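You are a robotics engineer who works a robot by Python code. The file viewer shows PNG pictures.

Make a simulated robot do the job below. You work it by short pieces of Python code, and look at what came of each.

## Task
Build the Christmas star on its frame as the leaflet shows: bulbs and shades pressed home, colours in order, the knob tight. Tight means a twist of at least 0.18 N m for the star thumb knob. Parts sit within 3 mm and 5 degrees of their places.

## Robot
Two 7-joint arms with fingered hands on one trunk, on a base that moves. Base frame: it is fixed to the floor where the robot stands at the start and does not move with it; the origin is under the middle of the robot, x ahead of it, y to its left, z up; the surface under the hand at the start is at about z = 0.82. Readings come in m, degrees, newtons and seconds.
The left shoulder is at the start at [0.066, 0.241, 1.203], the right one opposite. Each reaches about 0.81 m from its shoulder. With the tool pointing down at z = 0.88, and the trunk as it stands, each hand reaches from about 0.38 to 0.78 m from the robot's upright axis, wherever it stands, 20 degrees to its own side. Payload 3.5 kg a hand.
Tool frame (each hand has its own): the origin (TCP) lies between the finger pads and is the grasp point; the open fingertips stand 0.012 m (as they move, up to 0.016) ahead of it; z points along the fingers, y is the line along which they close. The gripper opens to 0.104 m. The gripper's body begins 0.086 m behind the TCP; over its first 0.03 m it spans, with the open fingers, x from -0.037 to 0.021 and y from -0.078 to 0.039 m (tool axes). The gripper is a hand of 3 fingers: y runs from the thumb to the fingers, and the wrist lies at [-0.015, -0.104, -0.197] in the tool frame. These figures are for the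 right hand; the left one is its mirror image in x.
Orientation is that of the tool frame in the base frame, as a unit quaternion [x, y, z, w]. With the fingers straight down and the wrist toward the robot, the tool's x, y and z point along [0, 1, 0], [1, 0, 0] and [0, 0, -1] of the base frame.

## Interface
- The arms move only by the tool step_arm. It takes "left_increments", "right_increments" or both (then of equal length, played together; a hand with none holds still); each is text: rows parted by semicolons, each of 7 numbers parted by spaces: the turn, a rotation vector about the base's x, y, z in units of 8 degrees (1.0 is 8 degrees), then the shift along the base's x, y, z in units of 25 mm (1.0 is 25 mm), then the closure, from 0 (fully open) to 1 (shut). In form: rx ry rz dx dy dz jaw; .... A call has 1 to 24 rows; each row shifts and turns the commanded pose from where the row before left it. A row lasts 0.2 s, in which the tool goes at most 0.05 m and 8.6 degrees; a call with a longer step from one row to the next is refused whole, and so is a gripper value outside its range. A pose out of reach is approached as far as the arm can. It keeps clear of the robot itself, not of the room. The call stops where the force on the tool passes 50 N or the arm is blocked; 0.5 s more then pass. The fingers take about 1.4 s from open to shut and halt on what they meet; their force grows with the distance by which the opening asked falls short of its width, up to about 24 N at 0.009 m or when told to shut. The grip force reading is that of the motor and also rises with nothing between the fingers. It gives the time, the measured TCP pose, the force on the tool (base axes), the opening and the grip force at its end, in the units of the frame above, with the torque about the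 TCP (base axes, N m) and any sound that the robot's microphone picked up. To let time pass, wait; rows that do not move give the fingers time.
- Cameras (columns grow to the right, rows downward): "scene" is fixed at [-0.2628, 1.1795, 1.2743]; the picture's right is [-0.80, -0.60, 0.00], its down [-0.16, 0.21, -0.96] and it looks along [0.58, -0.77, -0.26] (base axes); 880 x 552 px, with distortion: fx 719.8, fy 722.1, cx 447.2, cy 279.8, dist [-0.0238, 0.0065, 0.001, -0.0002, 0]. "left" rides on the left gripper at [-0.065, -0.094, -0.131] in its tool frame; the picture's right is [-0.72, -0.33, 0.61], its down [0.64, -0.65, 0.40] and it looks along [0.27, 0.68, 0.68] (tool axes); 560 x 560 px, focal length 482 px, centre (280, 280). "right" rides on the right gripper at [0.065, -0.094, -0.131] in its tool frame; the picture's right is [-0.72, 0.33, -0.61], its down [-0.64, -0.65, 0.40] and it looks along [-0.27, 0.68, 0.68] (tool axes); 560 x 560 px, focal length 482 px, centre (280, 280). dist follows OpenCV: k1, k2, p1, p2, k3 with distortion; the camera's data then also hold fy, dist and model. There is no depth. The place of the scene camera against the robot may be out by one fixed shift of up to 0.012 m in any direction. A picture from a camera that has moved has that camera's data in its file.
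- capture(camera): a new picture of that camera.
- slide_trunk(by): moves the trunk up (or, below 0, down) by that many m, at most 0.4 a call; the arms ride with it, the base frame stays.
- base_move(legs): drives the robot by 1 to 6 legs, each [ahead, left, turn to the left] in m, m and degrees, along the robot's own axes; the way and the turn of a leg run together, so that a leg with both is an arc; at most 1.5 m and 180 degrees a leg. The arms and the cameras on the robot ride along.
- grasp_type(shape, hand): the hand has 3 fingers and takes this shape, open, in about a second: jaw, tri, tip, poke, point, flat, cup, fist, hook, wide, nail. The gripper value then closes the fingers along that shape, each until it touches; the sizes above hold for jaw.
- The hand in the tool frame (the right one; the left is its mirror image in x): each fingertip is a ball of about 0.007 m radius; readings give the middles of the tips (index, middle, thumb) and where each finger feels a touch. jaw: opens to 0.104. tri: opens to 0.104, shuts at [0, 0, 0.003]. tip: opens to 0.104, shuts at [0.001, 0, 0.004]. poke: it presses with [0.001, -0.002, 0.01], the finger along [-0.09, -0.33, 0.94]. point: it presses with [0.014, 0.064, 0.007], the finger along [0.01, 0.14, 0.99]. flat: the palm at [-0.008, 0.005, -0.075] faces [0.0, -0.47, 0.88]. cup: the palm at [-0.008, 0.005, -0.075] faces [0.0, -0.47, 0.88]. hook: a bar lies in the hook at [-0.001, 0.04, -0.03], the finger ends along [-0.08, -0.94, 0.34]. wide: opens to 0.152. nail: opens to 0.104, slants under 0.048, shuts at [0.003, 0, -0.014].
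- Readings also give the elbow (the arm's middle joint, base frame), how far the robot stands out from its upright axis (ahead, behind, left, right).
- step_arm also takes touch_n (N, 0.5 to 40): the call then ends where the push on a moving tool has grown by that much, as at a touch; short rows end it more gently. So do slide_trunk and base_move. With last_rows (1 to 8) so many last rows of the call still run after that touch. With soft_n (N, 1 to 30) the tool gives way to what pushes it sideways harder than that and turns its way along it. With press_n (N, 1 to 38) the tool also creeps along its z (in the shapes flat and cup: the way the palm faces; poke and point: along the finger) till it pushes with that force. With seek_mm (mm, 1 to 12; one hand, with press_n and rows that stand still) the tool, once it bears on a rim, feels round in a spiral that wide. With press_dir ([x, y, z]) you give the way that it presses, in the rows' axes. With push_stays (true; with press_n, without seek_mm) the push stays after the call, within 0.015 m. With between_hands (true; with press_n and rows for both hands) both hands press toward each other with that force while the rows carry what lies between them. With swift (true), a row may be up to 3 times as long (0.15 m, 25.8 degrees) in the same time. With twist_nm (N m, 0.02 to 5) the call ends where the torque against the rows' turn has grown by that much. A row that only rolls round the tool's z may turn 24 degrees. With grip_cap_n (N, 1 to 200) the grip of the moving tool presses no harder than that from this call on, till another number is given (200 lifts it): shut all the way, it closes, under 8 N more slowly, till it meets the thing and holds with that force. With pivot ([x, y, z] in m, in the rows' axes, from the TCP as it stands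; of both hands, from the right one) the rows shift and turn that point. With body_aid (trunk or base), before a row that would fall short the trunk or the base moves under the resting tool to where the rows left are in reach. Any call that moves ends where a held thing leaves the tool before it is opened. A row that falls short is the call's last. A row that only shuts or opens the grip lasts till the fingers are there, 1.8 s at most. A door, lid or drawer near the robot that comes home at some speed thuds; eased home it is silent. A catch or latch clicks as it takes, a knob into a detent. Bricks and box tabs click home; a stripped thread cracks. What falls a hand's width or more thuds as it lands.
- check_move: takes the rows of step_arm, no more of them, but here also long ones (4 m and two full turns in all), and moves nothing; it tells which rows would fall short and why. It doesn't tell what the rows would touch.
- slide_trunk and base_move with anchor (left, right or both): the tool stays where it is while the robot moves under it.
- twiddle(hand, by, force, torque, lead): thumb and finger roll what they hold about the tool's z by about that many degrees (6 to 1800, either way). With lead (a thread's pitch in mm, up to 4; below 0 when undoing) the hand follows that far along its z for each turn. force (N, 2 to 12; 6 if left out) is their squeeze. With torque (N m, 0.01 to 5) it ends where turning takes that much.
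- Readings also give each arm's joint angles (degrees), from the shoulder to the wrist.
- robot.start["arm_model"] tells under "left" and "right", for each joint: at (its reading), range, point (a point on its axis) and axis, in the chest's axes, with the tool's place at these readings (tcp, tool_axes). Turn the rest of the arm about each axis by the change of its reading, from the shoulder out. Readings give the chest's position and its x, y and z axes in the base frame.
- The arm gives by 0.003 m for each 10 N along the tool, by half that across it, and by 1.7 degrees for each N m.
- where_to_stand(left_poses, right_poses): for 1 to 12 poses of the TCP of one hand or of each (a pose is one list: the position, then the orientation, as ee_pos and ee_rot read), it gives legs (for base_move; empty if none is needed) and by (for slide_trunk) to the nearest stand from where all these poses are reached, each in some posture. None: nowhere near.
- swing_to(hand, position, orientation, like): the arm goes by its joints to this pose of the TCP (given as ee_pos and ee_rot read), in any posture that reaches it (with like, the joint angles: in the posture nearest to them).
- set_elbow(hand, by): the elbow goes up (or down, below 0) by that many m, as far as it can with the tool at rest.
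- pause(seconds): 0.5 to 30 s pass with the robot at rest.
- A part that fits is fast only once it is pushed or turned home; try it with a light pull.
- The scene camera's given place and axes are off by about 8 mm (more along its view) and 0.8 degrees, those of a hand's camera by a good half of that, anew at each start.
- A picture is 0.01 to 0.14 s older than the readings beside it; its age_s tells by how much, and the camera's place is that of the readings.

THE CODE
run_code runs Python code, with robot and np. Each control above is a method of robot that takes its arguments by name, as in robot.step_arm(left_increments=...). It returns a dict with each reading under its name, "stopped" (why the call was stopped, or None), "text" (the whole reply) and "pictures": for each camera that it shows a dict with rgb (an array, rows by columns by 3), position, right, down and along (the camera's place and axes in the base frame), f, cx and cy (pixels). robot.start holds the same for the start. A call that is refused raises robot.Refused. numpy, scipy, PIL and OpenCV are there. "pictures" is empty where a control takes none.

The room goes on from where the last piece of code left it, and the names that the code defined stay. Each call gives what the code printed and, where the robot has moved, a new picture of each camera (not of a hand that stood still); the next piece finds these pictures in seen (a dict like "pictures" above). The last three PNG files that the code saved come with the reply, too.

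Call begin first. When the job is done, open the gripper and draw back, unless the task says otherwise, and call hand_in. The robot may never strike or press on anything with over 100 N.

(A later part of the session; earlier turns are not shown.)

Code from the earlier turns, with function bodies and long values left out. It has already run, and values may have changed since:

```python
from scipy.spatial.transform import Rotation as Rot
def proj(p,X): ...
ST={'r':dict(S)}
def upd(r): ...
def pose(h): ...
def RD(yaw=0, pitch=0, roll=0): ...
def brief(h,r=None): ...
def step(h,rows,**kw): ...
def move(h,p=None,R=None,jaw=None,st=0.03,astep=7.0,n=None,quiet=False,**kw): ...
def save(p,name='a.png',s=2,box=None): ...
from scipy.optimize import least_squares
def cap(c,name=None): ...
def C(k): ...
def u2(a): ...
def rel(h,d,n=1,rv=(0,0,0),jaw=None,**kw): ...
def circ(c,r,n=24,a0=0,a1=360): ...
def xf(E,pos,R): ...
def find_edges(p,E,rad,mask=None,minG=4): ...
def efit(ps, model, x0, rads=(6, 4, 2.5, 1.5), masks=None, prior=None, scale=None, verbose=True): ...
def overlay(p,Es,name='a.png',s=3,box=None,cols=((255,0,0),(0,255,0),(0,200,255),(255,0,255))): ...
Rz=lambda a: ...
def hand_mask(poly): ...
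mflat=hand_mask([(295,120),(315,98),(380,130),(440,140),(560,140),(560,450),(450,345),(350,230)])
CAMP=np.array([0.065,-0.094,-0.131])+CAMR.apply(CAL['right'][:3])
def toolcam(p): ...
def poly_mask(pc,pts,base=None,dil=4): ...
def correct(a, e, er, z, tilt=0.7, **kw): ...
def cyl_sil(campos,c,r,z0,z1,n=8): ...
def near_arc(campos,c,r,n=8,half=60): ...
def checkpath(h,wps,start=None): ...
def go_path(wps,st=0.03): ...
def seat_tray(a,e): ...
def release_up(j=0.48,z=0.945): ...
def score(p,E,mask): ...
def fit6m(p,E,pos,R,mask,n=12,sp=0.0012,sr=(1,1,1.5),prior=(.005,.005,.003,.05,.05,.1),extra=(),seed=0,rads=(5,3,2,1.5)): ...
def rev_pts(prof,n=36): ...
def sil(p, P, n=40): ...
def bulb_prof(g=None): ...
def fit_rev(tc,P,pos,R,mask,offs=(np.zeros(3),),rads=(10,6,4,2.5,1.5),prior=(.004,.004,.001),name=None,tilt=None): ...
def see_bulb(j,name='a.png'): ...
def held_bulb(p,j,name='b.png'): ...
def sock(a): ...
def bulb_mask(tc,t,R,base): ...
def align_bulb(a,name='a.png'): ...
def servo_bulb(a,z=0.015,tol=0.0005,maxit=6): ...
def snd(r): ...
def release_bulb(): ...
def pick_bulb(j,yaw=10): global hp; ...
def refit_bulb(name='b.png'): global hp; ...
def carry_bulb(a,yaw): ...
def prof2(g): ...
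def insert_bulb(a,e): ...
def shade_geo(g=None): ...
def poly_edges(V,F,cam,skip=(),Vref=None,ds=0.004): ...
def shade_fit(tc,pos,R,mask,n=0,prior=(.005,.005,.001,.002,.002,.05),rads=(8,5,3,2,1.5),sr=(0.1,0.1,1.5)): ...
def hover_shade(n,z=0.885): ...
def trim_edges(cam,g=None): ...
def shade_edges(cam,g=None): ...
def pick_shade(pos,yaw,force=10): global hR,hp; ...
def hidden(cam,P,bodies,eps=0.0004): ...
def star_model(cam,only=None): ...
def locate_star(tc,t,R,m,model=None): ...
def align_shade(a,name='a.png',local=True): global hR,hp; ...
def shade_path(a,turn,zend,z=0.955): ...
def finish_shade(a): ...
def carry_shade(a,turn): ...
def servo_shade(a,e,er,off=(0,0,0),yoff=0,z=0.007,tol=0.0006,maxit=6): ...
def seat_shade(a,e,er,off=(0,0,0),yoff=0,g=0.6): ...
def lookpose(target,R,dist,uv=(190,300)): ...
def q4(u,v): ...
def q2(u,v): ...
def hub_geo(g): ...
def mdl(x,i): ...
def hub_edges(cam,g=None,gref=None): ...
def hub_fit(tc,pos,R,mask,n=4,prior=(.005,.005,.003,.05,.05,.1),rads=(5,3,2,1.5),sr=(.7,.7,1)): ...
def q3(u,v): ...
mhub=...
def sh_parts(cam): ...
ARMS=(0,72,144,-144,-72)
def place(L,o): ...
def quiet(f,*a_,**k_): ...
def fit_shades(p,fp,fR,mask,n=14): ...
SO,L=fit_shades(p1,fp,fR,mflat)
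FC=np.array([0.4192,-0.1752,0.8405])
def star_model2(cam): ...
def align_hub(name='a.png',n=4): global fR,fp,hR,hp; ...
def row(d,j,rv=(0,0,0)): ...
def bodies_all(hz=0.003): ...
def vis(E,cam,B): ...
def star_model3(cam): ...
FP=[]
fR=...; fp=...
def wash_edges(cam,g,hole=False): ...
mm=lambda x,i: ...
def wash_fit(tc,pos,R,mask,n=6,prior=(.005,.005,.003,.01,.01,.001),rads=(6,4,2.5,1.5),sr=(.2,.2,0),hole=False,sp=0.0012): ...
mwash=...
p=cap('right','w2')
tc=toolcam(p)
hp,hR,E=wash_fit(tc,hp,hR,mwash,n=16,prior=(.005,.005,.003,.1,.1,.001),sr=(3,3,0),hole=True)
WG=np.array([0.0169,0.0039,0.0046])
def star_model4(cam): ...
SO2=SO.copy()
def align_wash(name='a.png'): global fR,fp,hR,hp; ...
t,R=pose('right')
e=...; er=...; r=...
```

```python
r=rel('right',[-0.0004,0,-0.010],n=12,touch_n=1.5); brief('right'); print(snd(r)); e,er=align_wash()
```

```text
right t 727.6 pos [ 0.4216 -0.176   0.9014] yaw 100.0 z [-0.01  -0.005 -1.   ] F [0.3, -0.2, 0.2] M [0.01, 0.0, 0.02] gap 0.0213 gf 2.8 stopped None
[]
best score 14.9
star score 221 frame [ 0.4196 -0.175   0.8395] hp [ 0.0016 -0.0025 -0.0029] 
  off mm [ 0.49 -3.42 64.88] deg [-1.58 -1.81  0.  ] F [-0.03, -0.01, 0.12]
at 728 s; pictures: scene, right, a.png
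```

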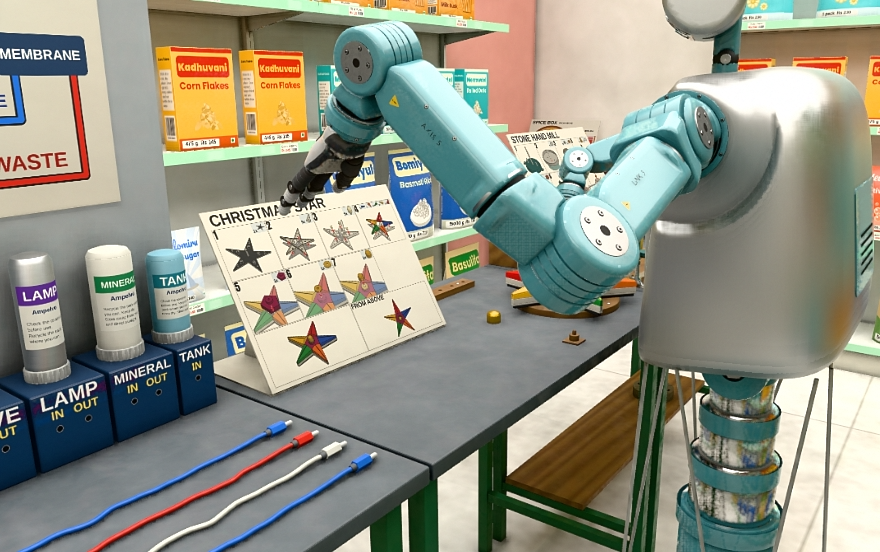

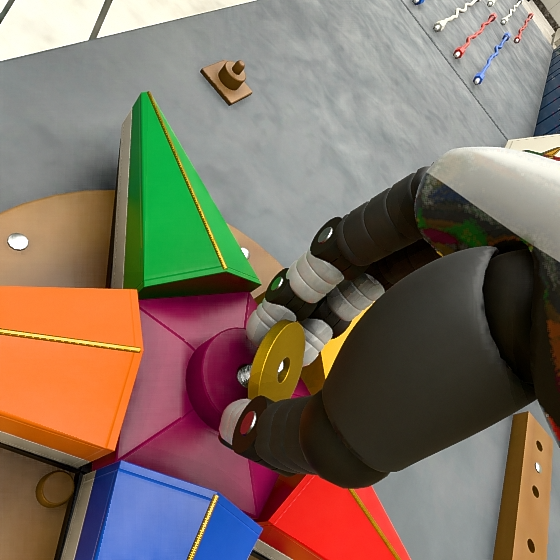

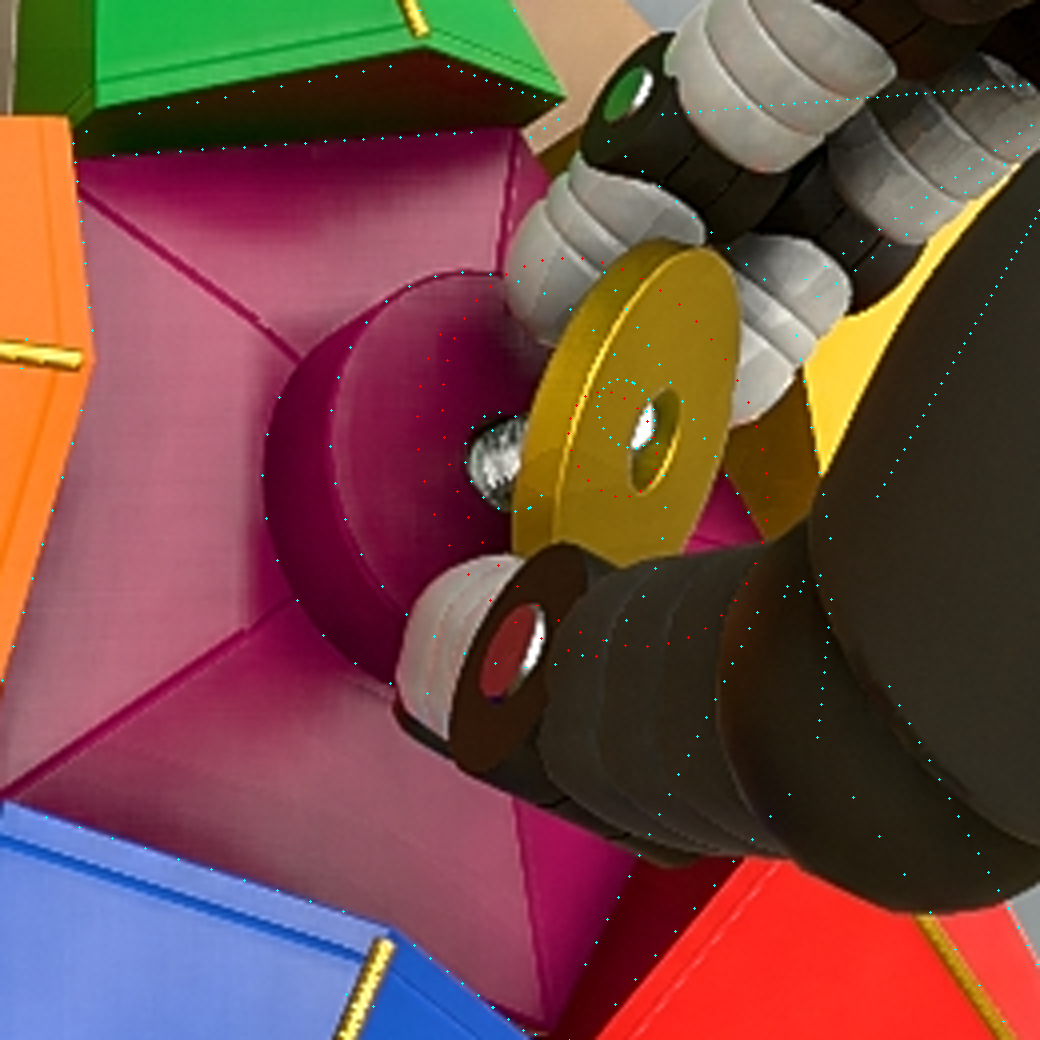

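```python
upd(robot.pause(seconds=0.5)); p=cap('right','w3'); tc=toolcam(p); t,R=pose('right'); print(ST['r'].get('right_touch'),ST['r']['right_fingertips'],ST['r']['right_grasp_force'])
save(p,'b.png',10,(225,305,325,415))
```

```text
[None, [-0.0062, 0.0148, 0.0041], [-0.0003, -0.0155, 0.0014]] [[0.0087, 0.0148, 0.0038], [-0.0094, 0.0201, 0.0052], [-0.0005, -0.0216, 0.0036]] 3.4
at 729 s; pictures: scene, b.png
```

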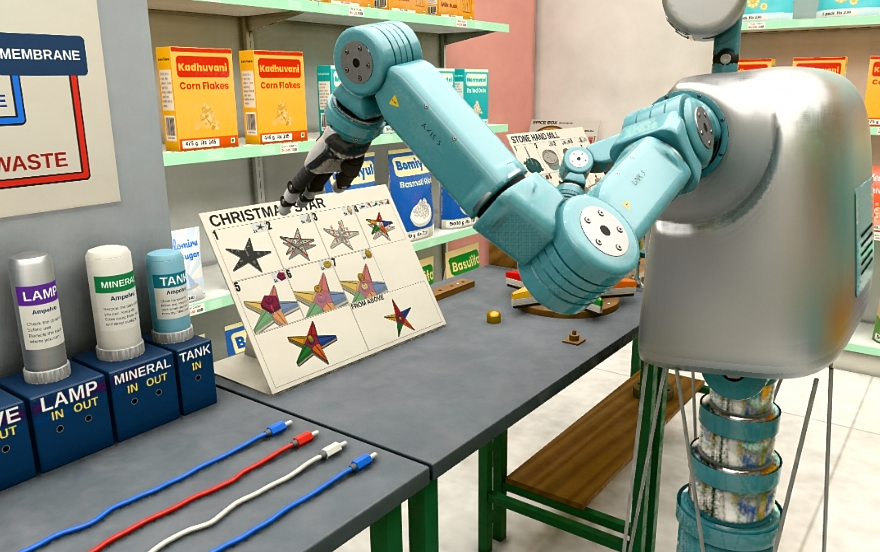

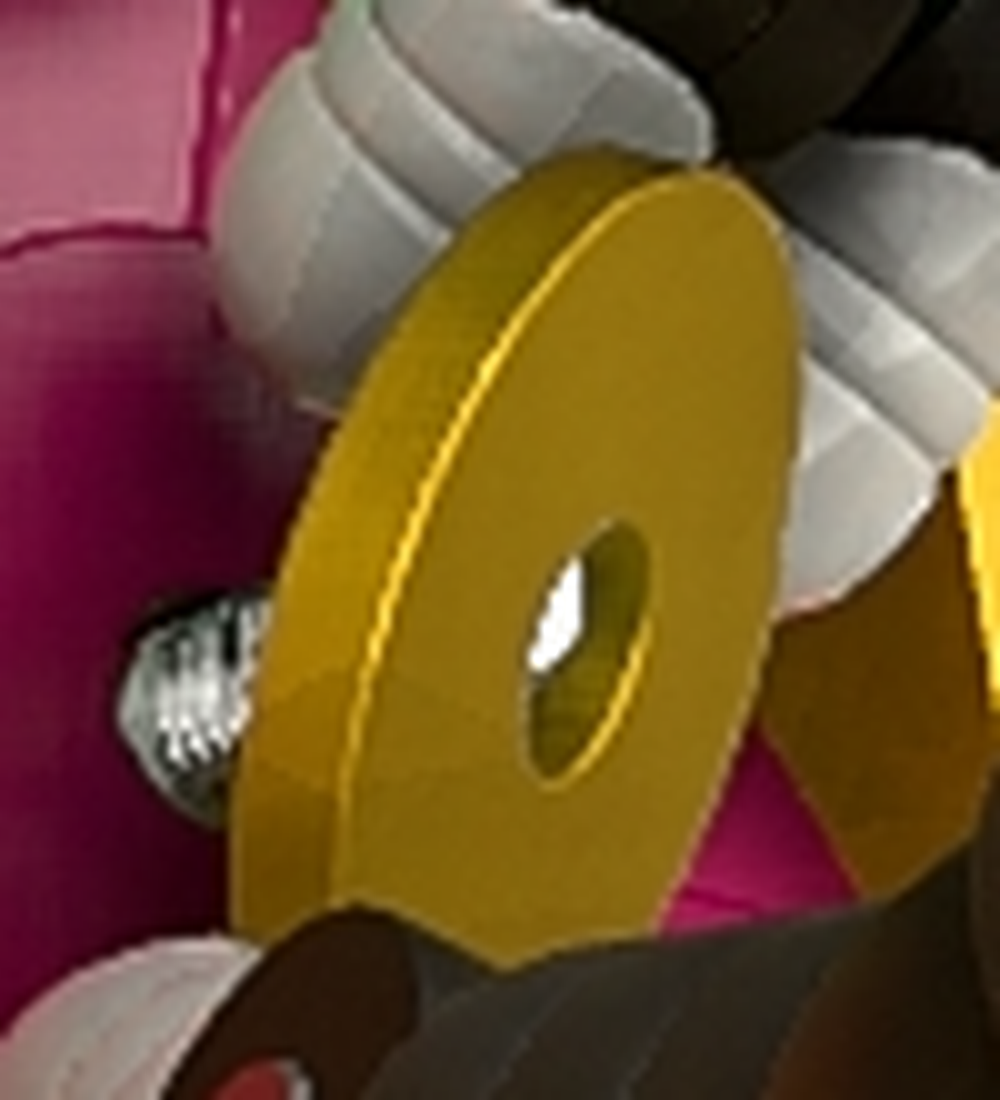

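```python
def q10(u,v): return np.array([225+(u+.5)/10-.5,305+(v+.5)/10-.5])
rim=np.array([q10(*o) for o in [(340,880),(350,760),(380,630),(425,500),(490,365),(560,260),(640,185),(700,168),(755,190),(795,270),(806,380),(795,500),(775,620),(735,760),(690,880)]])
hol=np.array([q10(*o) for o in [(620,519),(652,560),(648,650),(610,740),(555,786),(528,750),(525,670),(550,590),(585,535)]])
low=np.array([q10(*o) for o in [(228,880),(235,770),(265,630),(310,490),(370,360),(450,230),(530,160)]])
def dist(P,uv):
    c_=proj(tc,P); return np.linalg.norm(c_[None]-uv[:,None],axis=2).min(1)
def rs(q):
    Rq=Rot.from_rotvec([q[3],q[4],0])*R.inv(); f=lambda r_,z:Rq.apply(circ([0,0,z],r_,1440)[:,:3])+q[:3]
    return np.r_[dist(f(0.0169,0),rim),dist(f(0.0046,0),hol),dist(f(0.0169,-0.0039),low)]
s_=least_squares(rs,[0,0,-0.003,0,0.6],x_scale=[.001]*3+[.05]*2); q=s_.x; print(q,np.abs(s_.fun).mean())
hp=q[:3]; hR=Rot.from_rotvec([q[3],q[4],0])*R.inv()
m=poly_mask(tc,[hR.apply(rev_pts([(0.017,0),(0.017,-0.004)],24))+hp],mhub|mwash,dil=3)
fp,fR,E,cam=locate_star(tc,t,R,m,model=star_model4)
e=fR.inv().apply(hp-fp); n_=(fR.inv()*hR).apply([0,0,1]); print('top centre',e*1000,'normal',n_,np.degrees(np.arccos(n_[2])),'bottom centre',(e-0.0039*n_)*1000)
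print('tcp in frame',fR.inv().apply(-fp)*1000)
overlay(tc,[xf(wash_edges(hR.inv().apply(CAMP-hp),WG,True),hp,hR),xf(E,fp,fR)],'a.png',8,(215,305,335,425),cols=[(255,0,0),(0,255,255)]);
```

```text
[-0.0012 -0.0006 -0.0046 -0.1475  0.7213] 0.2241985831867049
star score 225 top centre [ 2.9757 -1.1582 66.6728] normal [ 0.6674 -0.0195  0.7445] 41.887934472513926 bottom centre [ 0.3729 -1.0821 63.7694]
tcp in frame [ 1.7145 -0.8094 62.0635]
at 729 s; pictures: a.png
```

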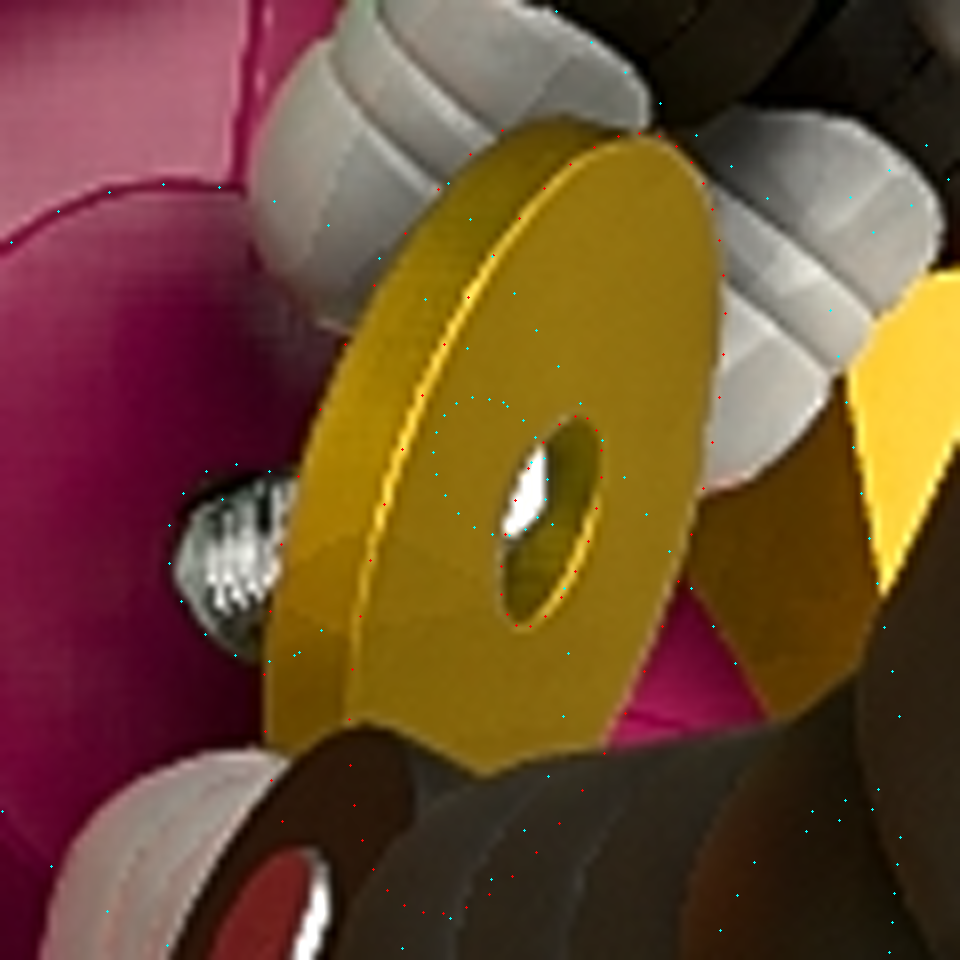

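```python
def wash_edges2(cam):
    # top rim, hole rim, near bottom rim, far inner bottom rim
    d=np.array(cam[:2]); b=np.degrees(np.arctan2(d[1],d[0]))
    return np.vstack([circ([0,0,0],WG[0],48),near_arc(cam,np.array([0,0,-WG[1]]),WG[0],16,70),circ([0,0,0],WG[2],20)])
def align_wash2(name='a.png',n=24,sr=(4,4,0),sp=0.001):
    global hp,hR,fp,fR,tc
    upd(robot.pause(seconds=0.5)); p=cap('right'); tc=toolcam(p); t,R=pose('right')
    Eh=wash_edges2(hR.inv().apply(CAMP-hp))
    hp,hR=fit6m(tc,Eh,hp,hR,mwash,n=n,sp=sp,sr=np.array([sr[0],sr[1],0.01]),prior=(.005,.005,.003,.2,.2,.01),rads=(5,3,2,1.5))
    m=poly_mask(tc,[hR.apply(rev_pts([(0.017,0),(0.017,-0.004)],24))+hp],mhub|mwash,dil=3)
    fp,fR,E,cam=locate_star(tc,t,R,m,model=star_model4)
    overlay(tc,[xf(Eh,hp,hR),xf(E,fp,fR)],name,6,(180,290,350,450),cols=[(255,0,0),(0,255,255)])
    e=fR.inv().apply(hp-fp); n_=(fR.inv()*hR).apply([0,0,1]); eb=e-WG[1]*n_
    print('frame',t+R.apply(fp),'hp',hp,'\n  bottom centre mm',(eb*1000).round(2),'normal',n_.round(3),'tilt %.1f'%np.degrees(np.arccos(n_[2])),'F',ST['r']['right_mean force'])
    print('  tips mm',(fR.inv().apply(np.array(ST['r']['right_fingertips'])-fp)*1000).round(1).tolist(),ST['r'].get('right_touch'),ST['r']['right_grasp_force']); return eb,n_
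r=rel('right',[0.001,0,0.008],n=8); brief('right'); print(snd(r)); eb,n_=align_wash2()
```

```text
right t 730.6 pos [ 0.421  -0.1745  0.9114] yaw 100.0 z [-0.01  -0.005 -1.   ] F [0.2, -0.1, 0.7] M [0.0, -0.01, 0.0] gap 0.0224 gf 2.9 stopped None
[]
best score 49.4
star score 237 frame [ 0.4181 -0.1743  0.8401] hp [-0.0004 -0.0029 -0.0057] 
  bottom centre mm [ 1.06 -2.52 74.09] normal [ 0.629 -0.009  0.778] tilt 38.9 F [-0.07, 0.34, 0.05]
  tips mm [[-8.5, 13.3, 67.5], [8.1, 19.9, 66.6], [6.2, -21.6, 68.5]] [None, [-0.0066, 0.0143, 0.0029], [-0.0001, -0.0166, 0.0014]] 3.0
at 731 s; pictures: scene, right, a.png
```

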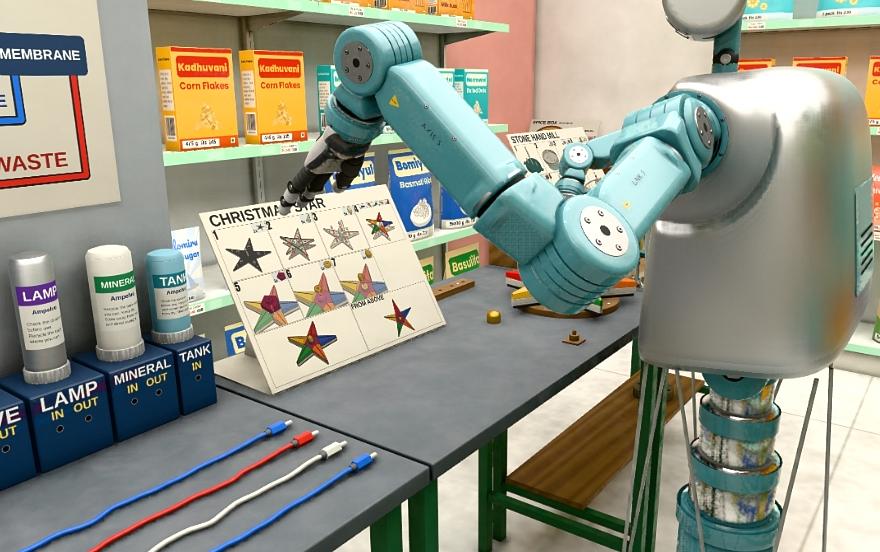

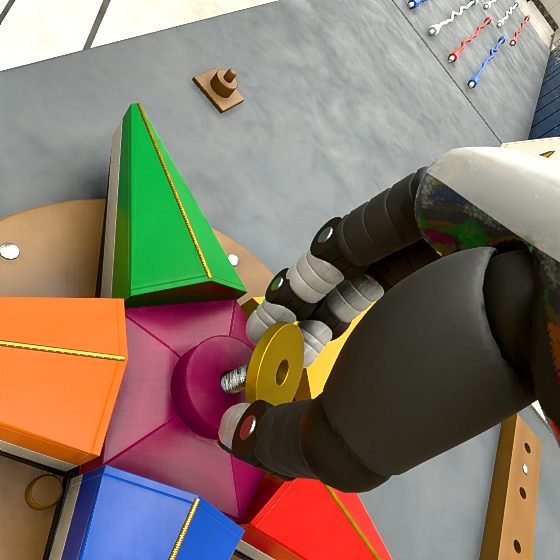

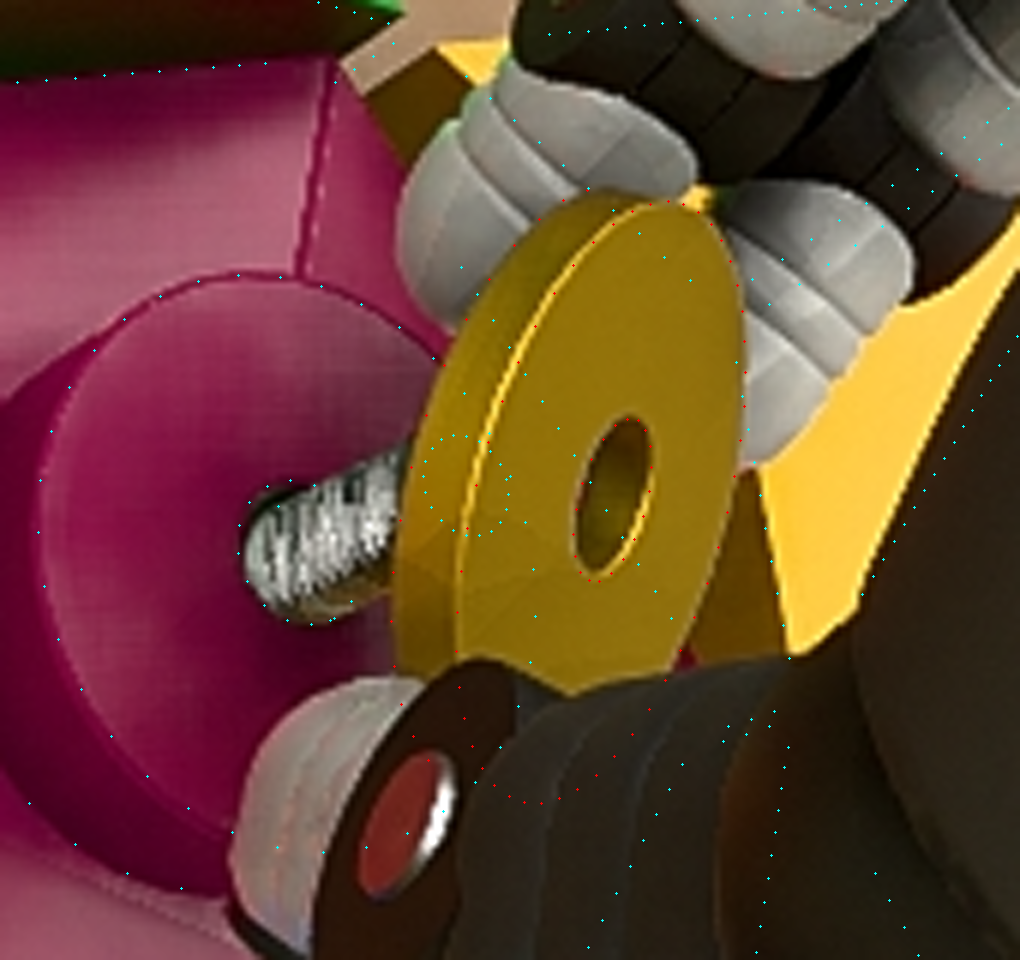

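```python
TCH=[np.array([[-0.0062,0.0148,0.0041],[-0.0003,-0.0155,0.0014]]),np.array([[-0.0066,0.0143,0.0029],[-0.0001,-0.0166,0.0014]])]
for i in range(3):
    r=upd(robot.pause(seconds=0.5)); TCH.append(np.array(r['right_touch'][1:]))
tm=np.mean(TCH,0); print(tm, np.std(TCH,0))
ray=(hp-CAMP)/np.linalg.norm(hp-CAMP)
for s in (0,0.001,0.002,0.003,0.004):
    loc=hR.inv().apply(tm-(hp+s*ray)); print(s,(hp+s*ray).round(4),'r',(np.hypot(loc[:,0],loc[:,1])*1000).round(1),'z',(loc[:,2]*1000).round(1))
t,R=pose('right'); piv=t+R.apply(hp+0.002*ray-hR.apply([0,0,WG[1]])); dR=Rot.from_rotvec([0,-30,0],degrees=True)
tgt=piv+dR.apply(t-piv)+[-0.0015,0.001,0.003]; print(tgt,checkpath('right',[(tgt,dR*R),(tgt-[0,0,0.015],dR*R)]))
```

```text
[[-0.0069  0.0145  0.0033]
 [-0.0001 -0.016   0.0019]] [[0.0004 0.0003 0.0005]
 [0.0002 0.0005 0.0004]]
0 [-0.0004 -0.0029 -0.0057] r [20.  14.5] z [-5.2 -4.6]
0.001 [-0.0008 -0.0024 -0.005 ] r [19.1 14.7] z [-4.8 -4.2]
0.002 [-0.0012 -0.0018 -0.0042] r [18.3 15.1] z [-4.4 -3.8]
0.003 [-0.0016 -0.0013 -0.0035] r [17.5 15.4] z [-4.  -3.4]
0.004 [-0.002  -0.0007 -0.0028] r [16.7 15.8] z [-3.6 -2.9]
[ 0.4201 -0.1734  0.915 ] [12, 24] every row is in reach
at 733 s; pictures: scene
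```

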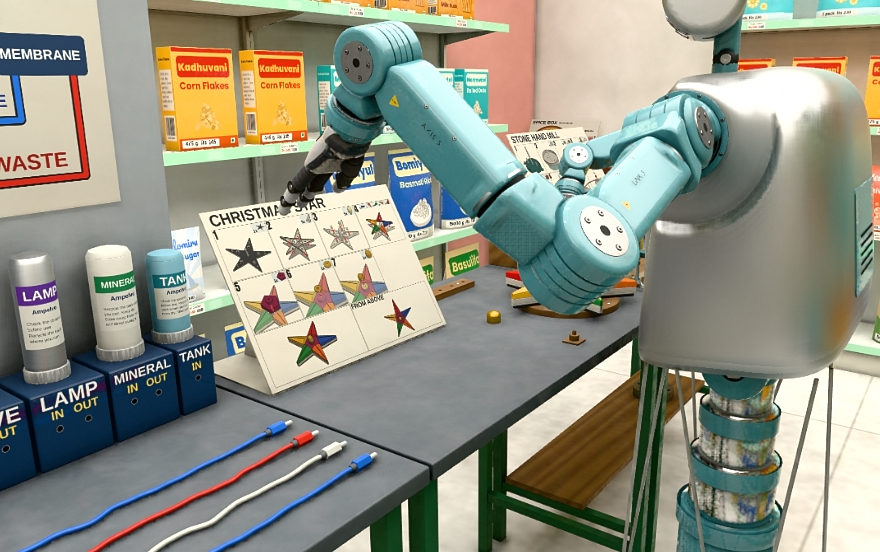

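```python
def wash_fit3(tc,hp,hR,tm):
    cam=hR.inv().apply(CAMP-hp); b=np.degrees(np.arctan2(cam[1],cam[0]))
    E=np.vstack([circ([0,0,0],WG[0],30,b+180-95,b+180+95),near_arc(cam,np.array([0,0,-WG[1]]),WG[0],26,85),circ([0,0,0],WG[2],20)])
    pr=lambda q:(hp+q[:3],hR*Rot.from_rotvec([q[3],q[4],0])); best=None; rng=np.random.default_rng(0)
    for j in range(8):
        q=rng.normal(0,1,5)*[.0005,.0005,.0005,.03,.03]*(j>0)
        for rad in (4,3,2,1.5):
            qq,nn,ok=find_edges(tc,xf(E,*pr(q)),rad,mwash)
            def rs(q):
                P,Rq=pr(q); loc=Rq.inv().apply(tm-P); rr=np.hypot(loc[:,0],loc[:,1])
                return np.r_[np.tanh(((proj(tc,xf(E,P,Rq)[:,:3])-qq)*nn).sum(1)[ok]/1.0),(rr[0]-rr[1])/0.0002]
            q=least_squares(rs,q,x_scale=[.001]*3+[.03]*2).x
        s_=score(tc,xf(E,*pr(q)),mwash)
        if best is None or s_>best[0]: best=(s_,q)
    P,Rq=pr(best[1]); loc=Rq.inv().apply(tm-P); print('score %.0f'%best[0],'contacts r',(np.hypot(loc[:,0],loc[:,1])*1000).round(1),'z',(loc[:,2]*1000).round(1)); return P,Rq,E
def align_wash2(name='a.png'):
    global hp,hR,fp,fR,tc,tm
    r=upd(robot.pause(seconds=0.5)); p=cap('right'); tc=toolcam(p); t,R=pose('right')
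    tch=r.get('right_touch')
    if tch and tch[1] and tch[2]: tm=0.7*tm+0.3*np.array(tch[1:])
    hp,hR,Eh=wash_fit3(tc,hp,hR,tm)
    m=poly_mask(tc,[hR.apply(rev_pts([(0.017,0),(0.017,-0.004)],24))+hp],mhub|mwash,dil=3)
    fp,fR,E,cam=locate_star(tc,t,R,m,model=star_model4)
    overlay(tc,[xf(Eh,hp,hR),xf(E,fp,fR)],name,6,(180,290,350,450),cols=[(255,0,0),(0,255,255)])
    e=fR.inv().apply(hp-fp); n_=(fR.inv()*hR).apply([0,0,1]); eb=e-WG[1]*n_
    print('frame',t+R.apply(fp),'hp',hp,'\n  bottom centre mm',(eb*1000).round(2),'normal',n_.round(3),'tilt %.1f'%np.degrees(np.arccos(n_[2])),'F',r['right_mean force'])
    print('  tips mm',(fR.inv().apply(np.array(r['right_fingertips'])-fp)*1000).round(1).tolist(),tch,r['right_grasp_force']); return eb,n_
hp=hp+0.004*ray; hp,hR,_=wash_fit3(tc,hp,hR,tm); print(hp)
move('right',tgt,dR*R,n=16); eb,n_=align_wash2()
```

```text
score 44 contacts r [16.3 16.3] z [-3.7 -2.5]
[-0.0018 -0.0003 -0.0027]
right t 736.2 pos [ 0.4192 -0.173   0.9153] yaw 98.2 z [ 0.49  -0.011 -0.872] F [0.0, -0.8, 0.3] M [0.01, -0.02, 0.02] gap 0.0224 gf 2.9 stopped None
score 48 contacts r [16.3 16.3] z [-3.6 -2.2]
star score 299 frame [ 0.4194 -0.1748  0.8404] hp [-0.0016 -0.0003 -0.0027] 
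  bottom centre mm [-0.53  1.98 74.07] normal [ 0.159 -0.03   0.987] tilt 9.3 F [0.08, -0.12, 0.03]
  tips mm [[-7.7, 14.9, 65.9], [7.2, 21.5, 73.3], [4.5, -20.0, 74.2]] [None, [-0.0067, 0.0141, 0.0032], [-0.0001, -0.0161, 0.0018]] 3.1
at 737 s; pictures: scene, right, a.png
```

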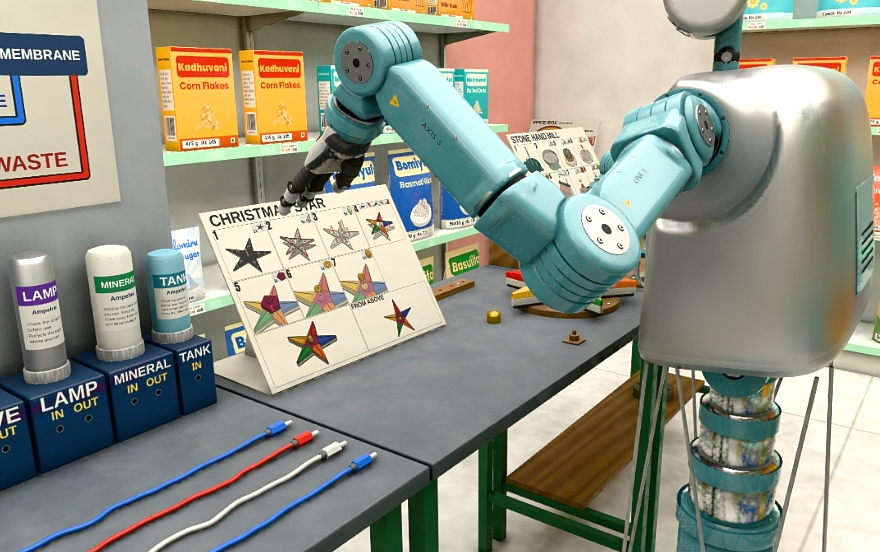

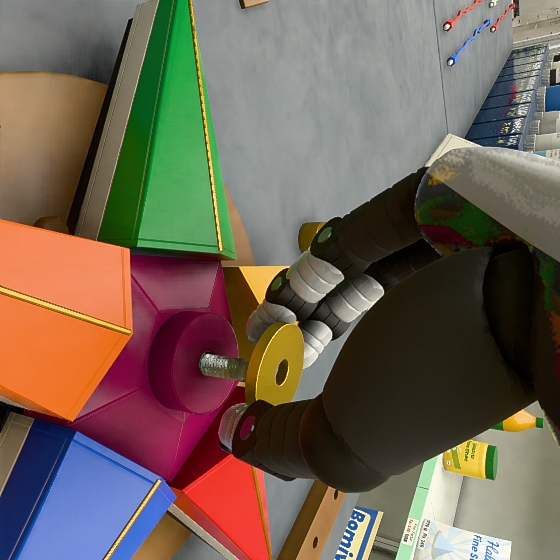

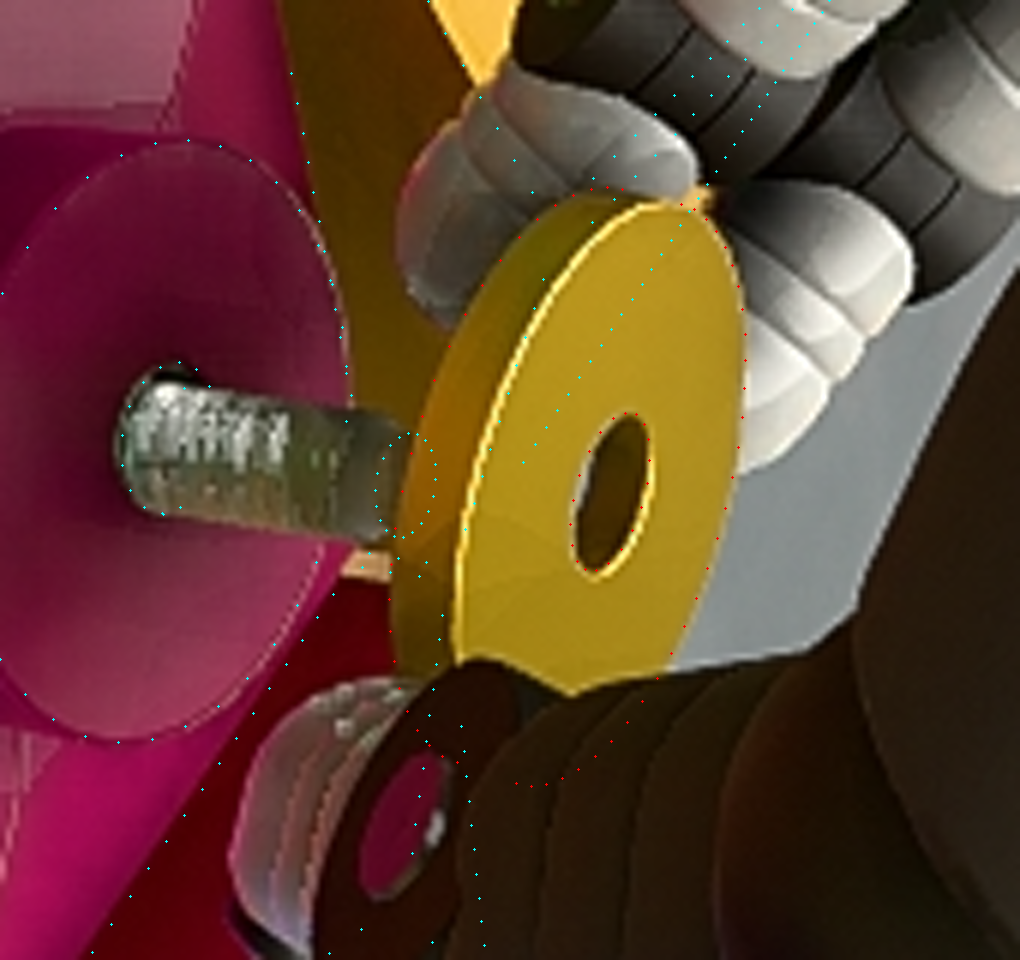

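```python
OFF=np.array([0.0002,0.0002,0])
def wstep(z,g=0.8):
    d=-(eb-OFF)*[g,g,1]+[0,0,z]; r=rel('right',d,n=4,touch_n=1.5); print('  move',(d*1000).round(1),r['stopped'],snd(r)); return align_wash2()
eb,n_=wstep(0.069)
eb,n_=wstep(0.067)
```

```text
move [ 0.6 -1.4 -5.1] None []
score 47 contacts r [16.2 16.2] z [-3.6 -2.4]
star score 264 frame [ 0.4183 -0.1747  0.8405] hp [-0.0015 -0.0005 -0.0029] 
  bottom centre mm [ 0.79 -0.04 68.36] normal [ 0.16  -0.031  0.987] tilt 9.4 F [0.02, 0.22, 0.23]
  tips mm [[-6.2, 13.1, 60.0], [8.7, 19.7, 67.4], [5.9, -21.8, 68.3]] [None, [-0.0069, 0.0134, 0.0027], [0.0009, -0.0162, 0.0015]] 3.0
  move [-0.5  0.2 -1.4] None []
score 48 contacts r [16.3 16.3] z [-3.5 -2.6]
star score 262 frame [ 0.4175 -0.1758  0.8407] hp [-0.0015 -0.0005 -0.0029] 
  bottom centre mm [ 0.04  0.69 66.31] normal [ 0.159 -0.03   0.987] tilt 9.3 F [-0.26, 0.19, 0.31]
  tips mm [[-6.9, 13.8, 57.9], [8.0, 20.4, 65.3], [5.2, -21.1, 66.3]] [None, [-0.0069, 0.0142, 0.0027], [-0.0001, -0.0163, 0.0025]] 3.4
at 740 s; pictures: scene, right, a.png
```

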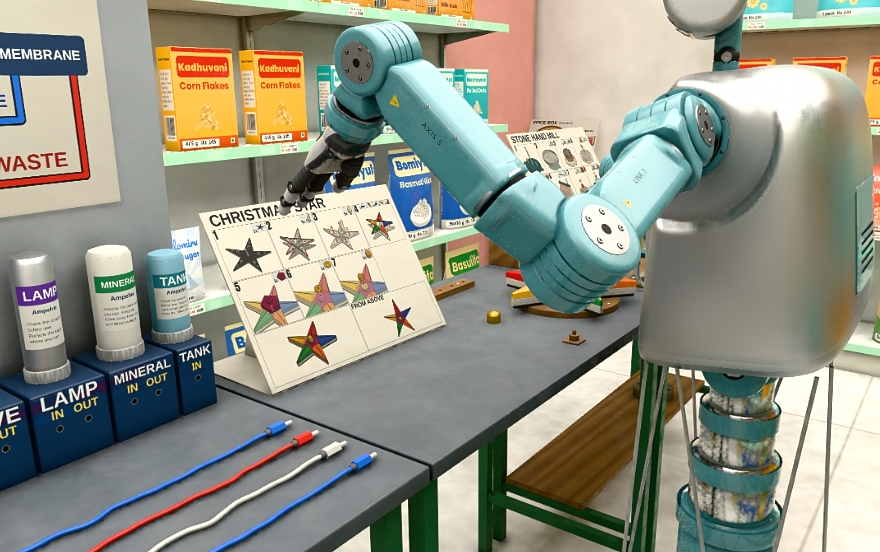

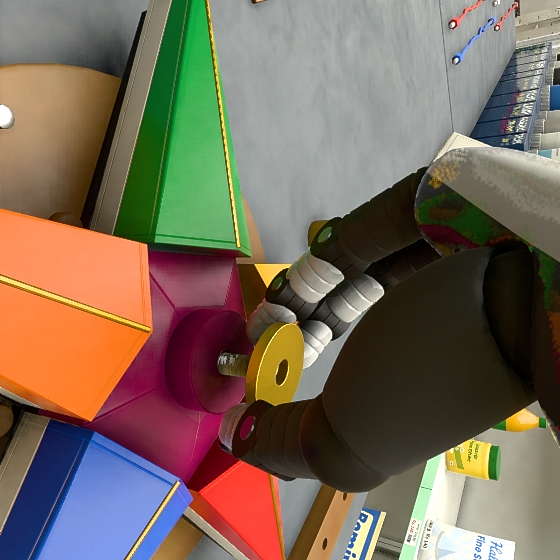

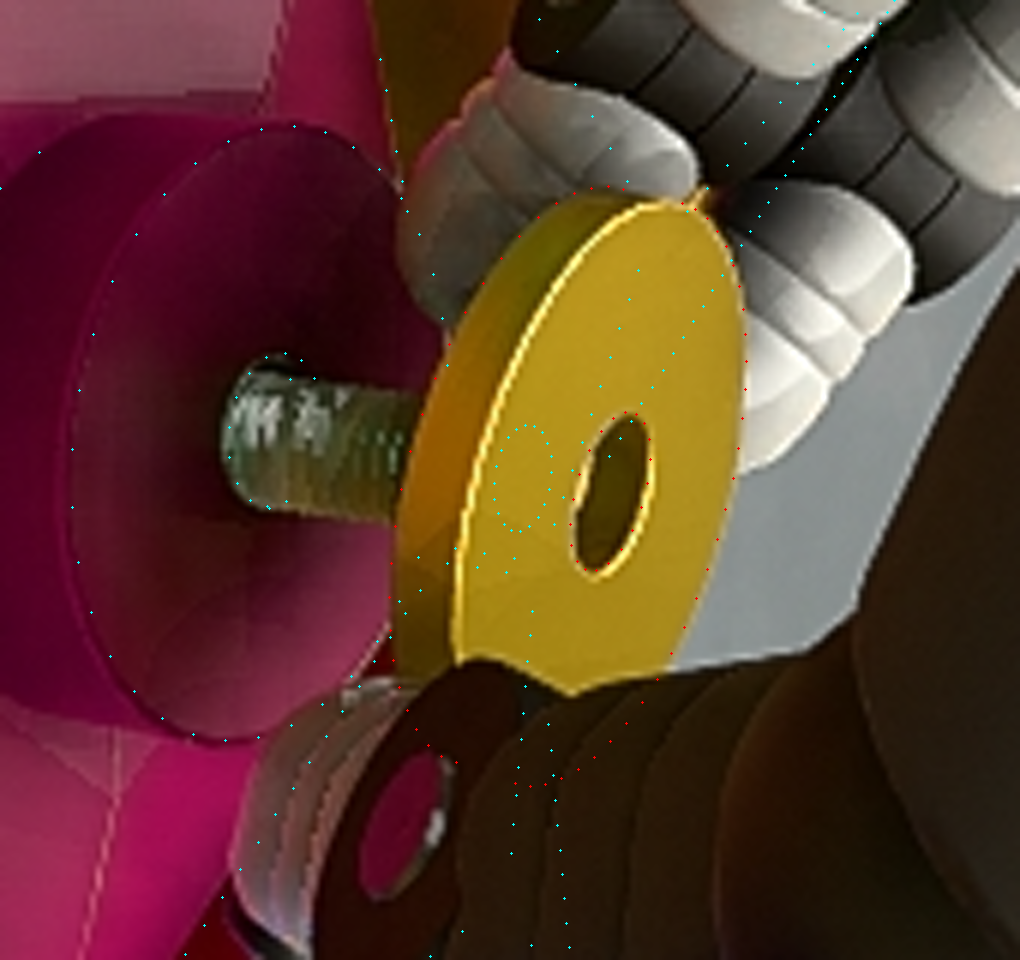

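```python
eb,n_=wstep(0.0635,g=0.6)
```

```text
move [ 0.1 -0.3 -2.8] None []
score 48 contacts r [16.4 16.4] z [-3.9 -2.6]
star score 253 frame [ 0.4183 -0.1741  0.8399] hp [-0.0015 -0.0006 -0.0034] 
  bottom centre mm [-0.42 -1.44 64.28] normal [ 0.156 -0.041  0.987] tilt 9.3 F [0.56, 0.01, 0.09]
  tips mm [[-7.2, 11.7, 55.5], [7.7, 18.3, 62.9], [5.0, -23.2, 63.8]] [None, [-0.0069, 0.0142, 0.0028], [-0.0009, -0.0164, 0.0021]] 3.0
at 742 s; pictures: scene, a.png
```

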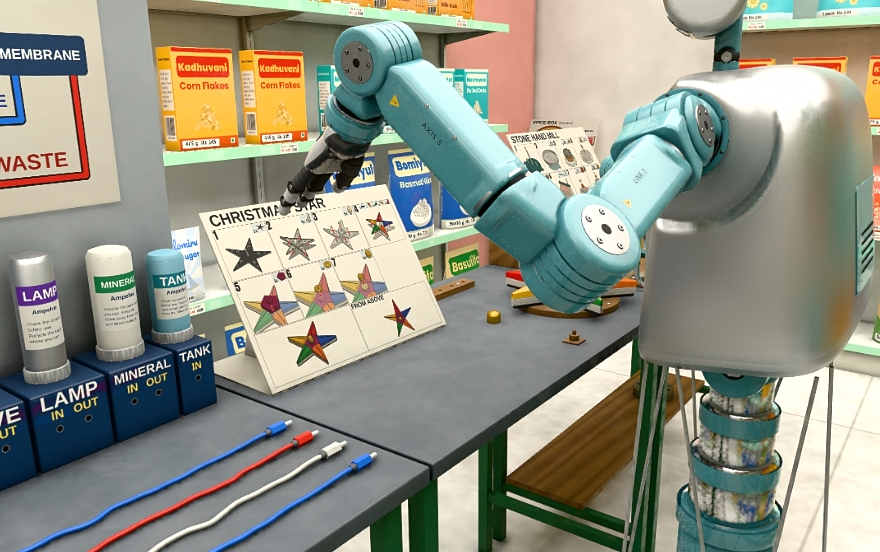

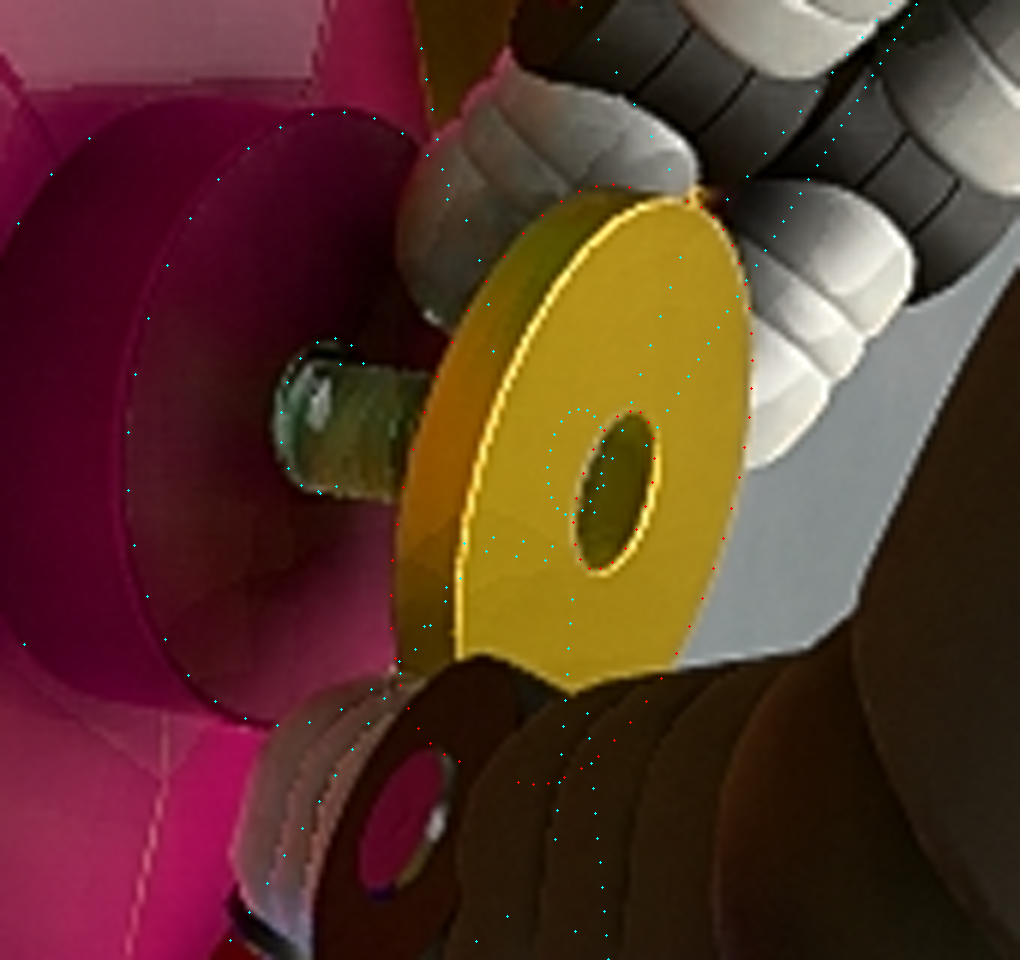

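```python
eb,n_=wstep(0.0633,g=0.75)
```

```text
move [ 0.5  1.2 -1. ] stopped in row 4 (right hand): the force on the tool changed by as much as was asked; the commanded pose now lies on the row's line, as far along as the tool got []
score 21 contacts r [15.2 15.2] z [-4.8 -2.2]
star score 230 frame [ 0.4196 -0.1739  0.8398] hp [-0.0025 -0.0007 -0.0015] 
  bottom centre mm [ 1.16  0.19 65.07] normal [ 0.08  -0.145  0.986] tilt 9.5 F [0.33, 1.98, 1.52]
  tips mm [[-6.9, 11.2, 57.8], [7.4, 15.7, 67.0], [3.3, -14.6, 66.2]] [None, [-0.0079, 0.0131, 0.0038], [0.0036, -0.0118, 0.0058]] 5.1
at 744 s; pictures: scene, right, a.png
```

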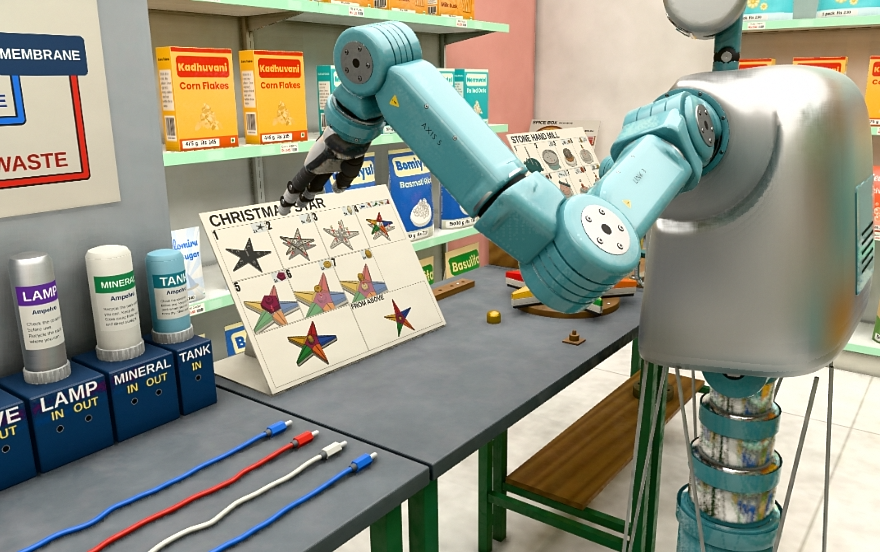

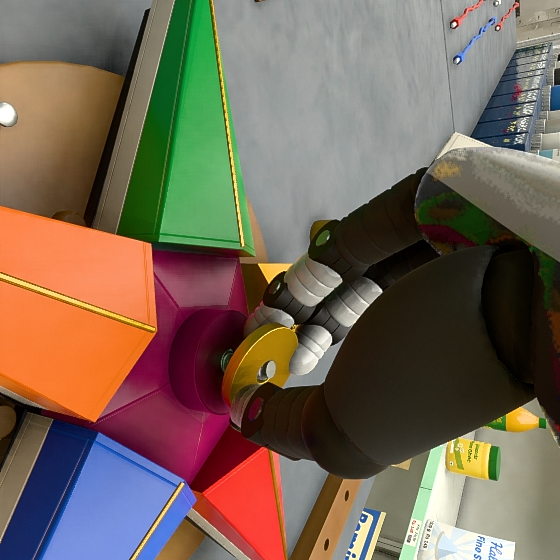

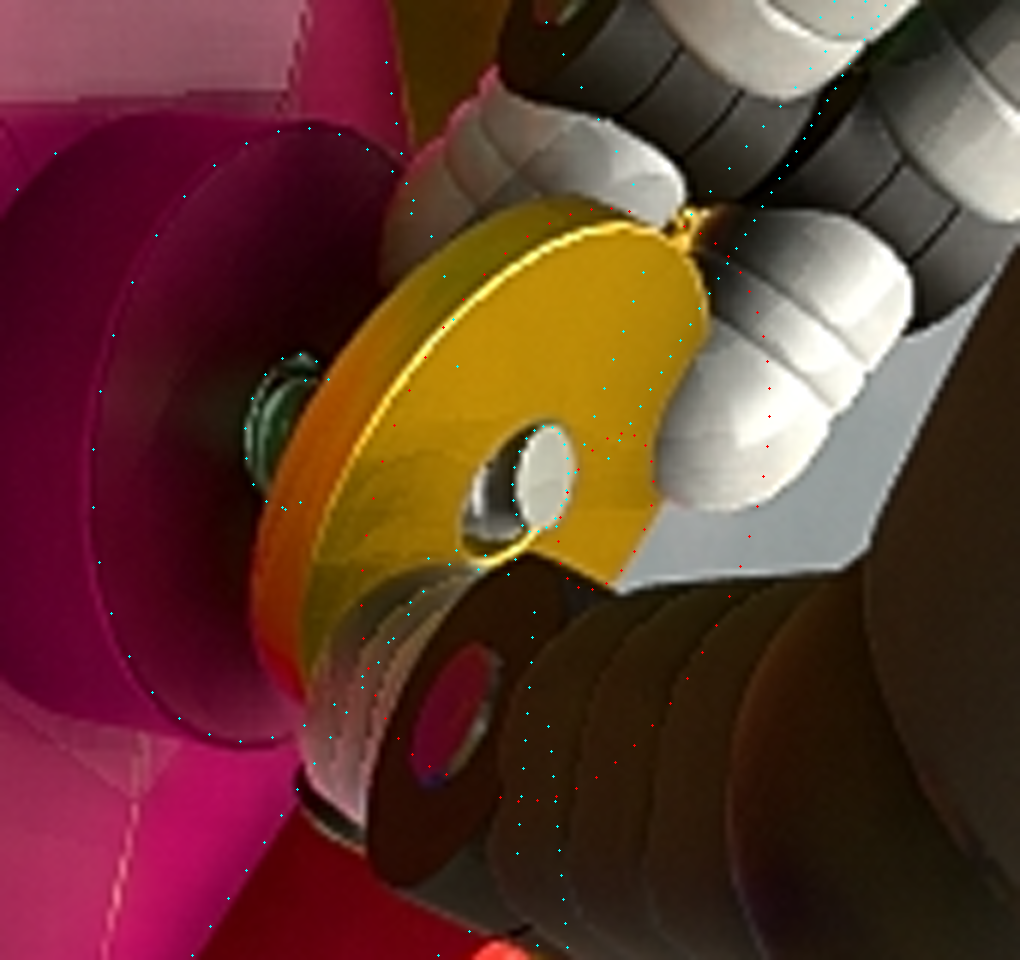

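```python
r=step('right',[row([0,0,0],j) for j in (0.8,0.74,0.68,0.62,0.56,0.54)]); brief('right'); print(snd(r))
r=upd(robot.pause(seconds=0.5)); print(snd(r),r.get('right_touch')); save(cap('right'),'a.png',6,(140,290,310,450))
```

```text
right t 746.6 pos [ 0.4203 -0.174   0.9054] yaw 98.3 z [ 0.49  -0.009 -0.872] F [-0.1, 0.7, -0.7] M [0.04, -0.03, 0.0] gap 0.0468 gf 0.0 stopped None
[]
[] None
at 747 s; pictures: scene, right, a.png
```

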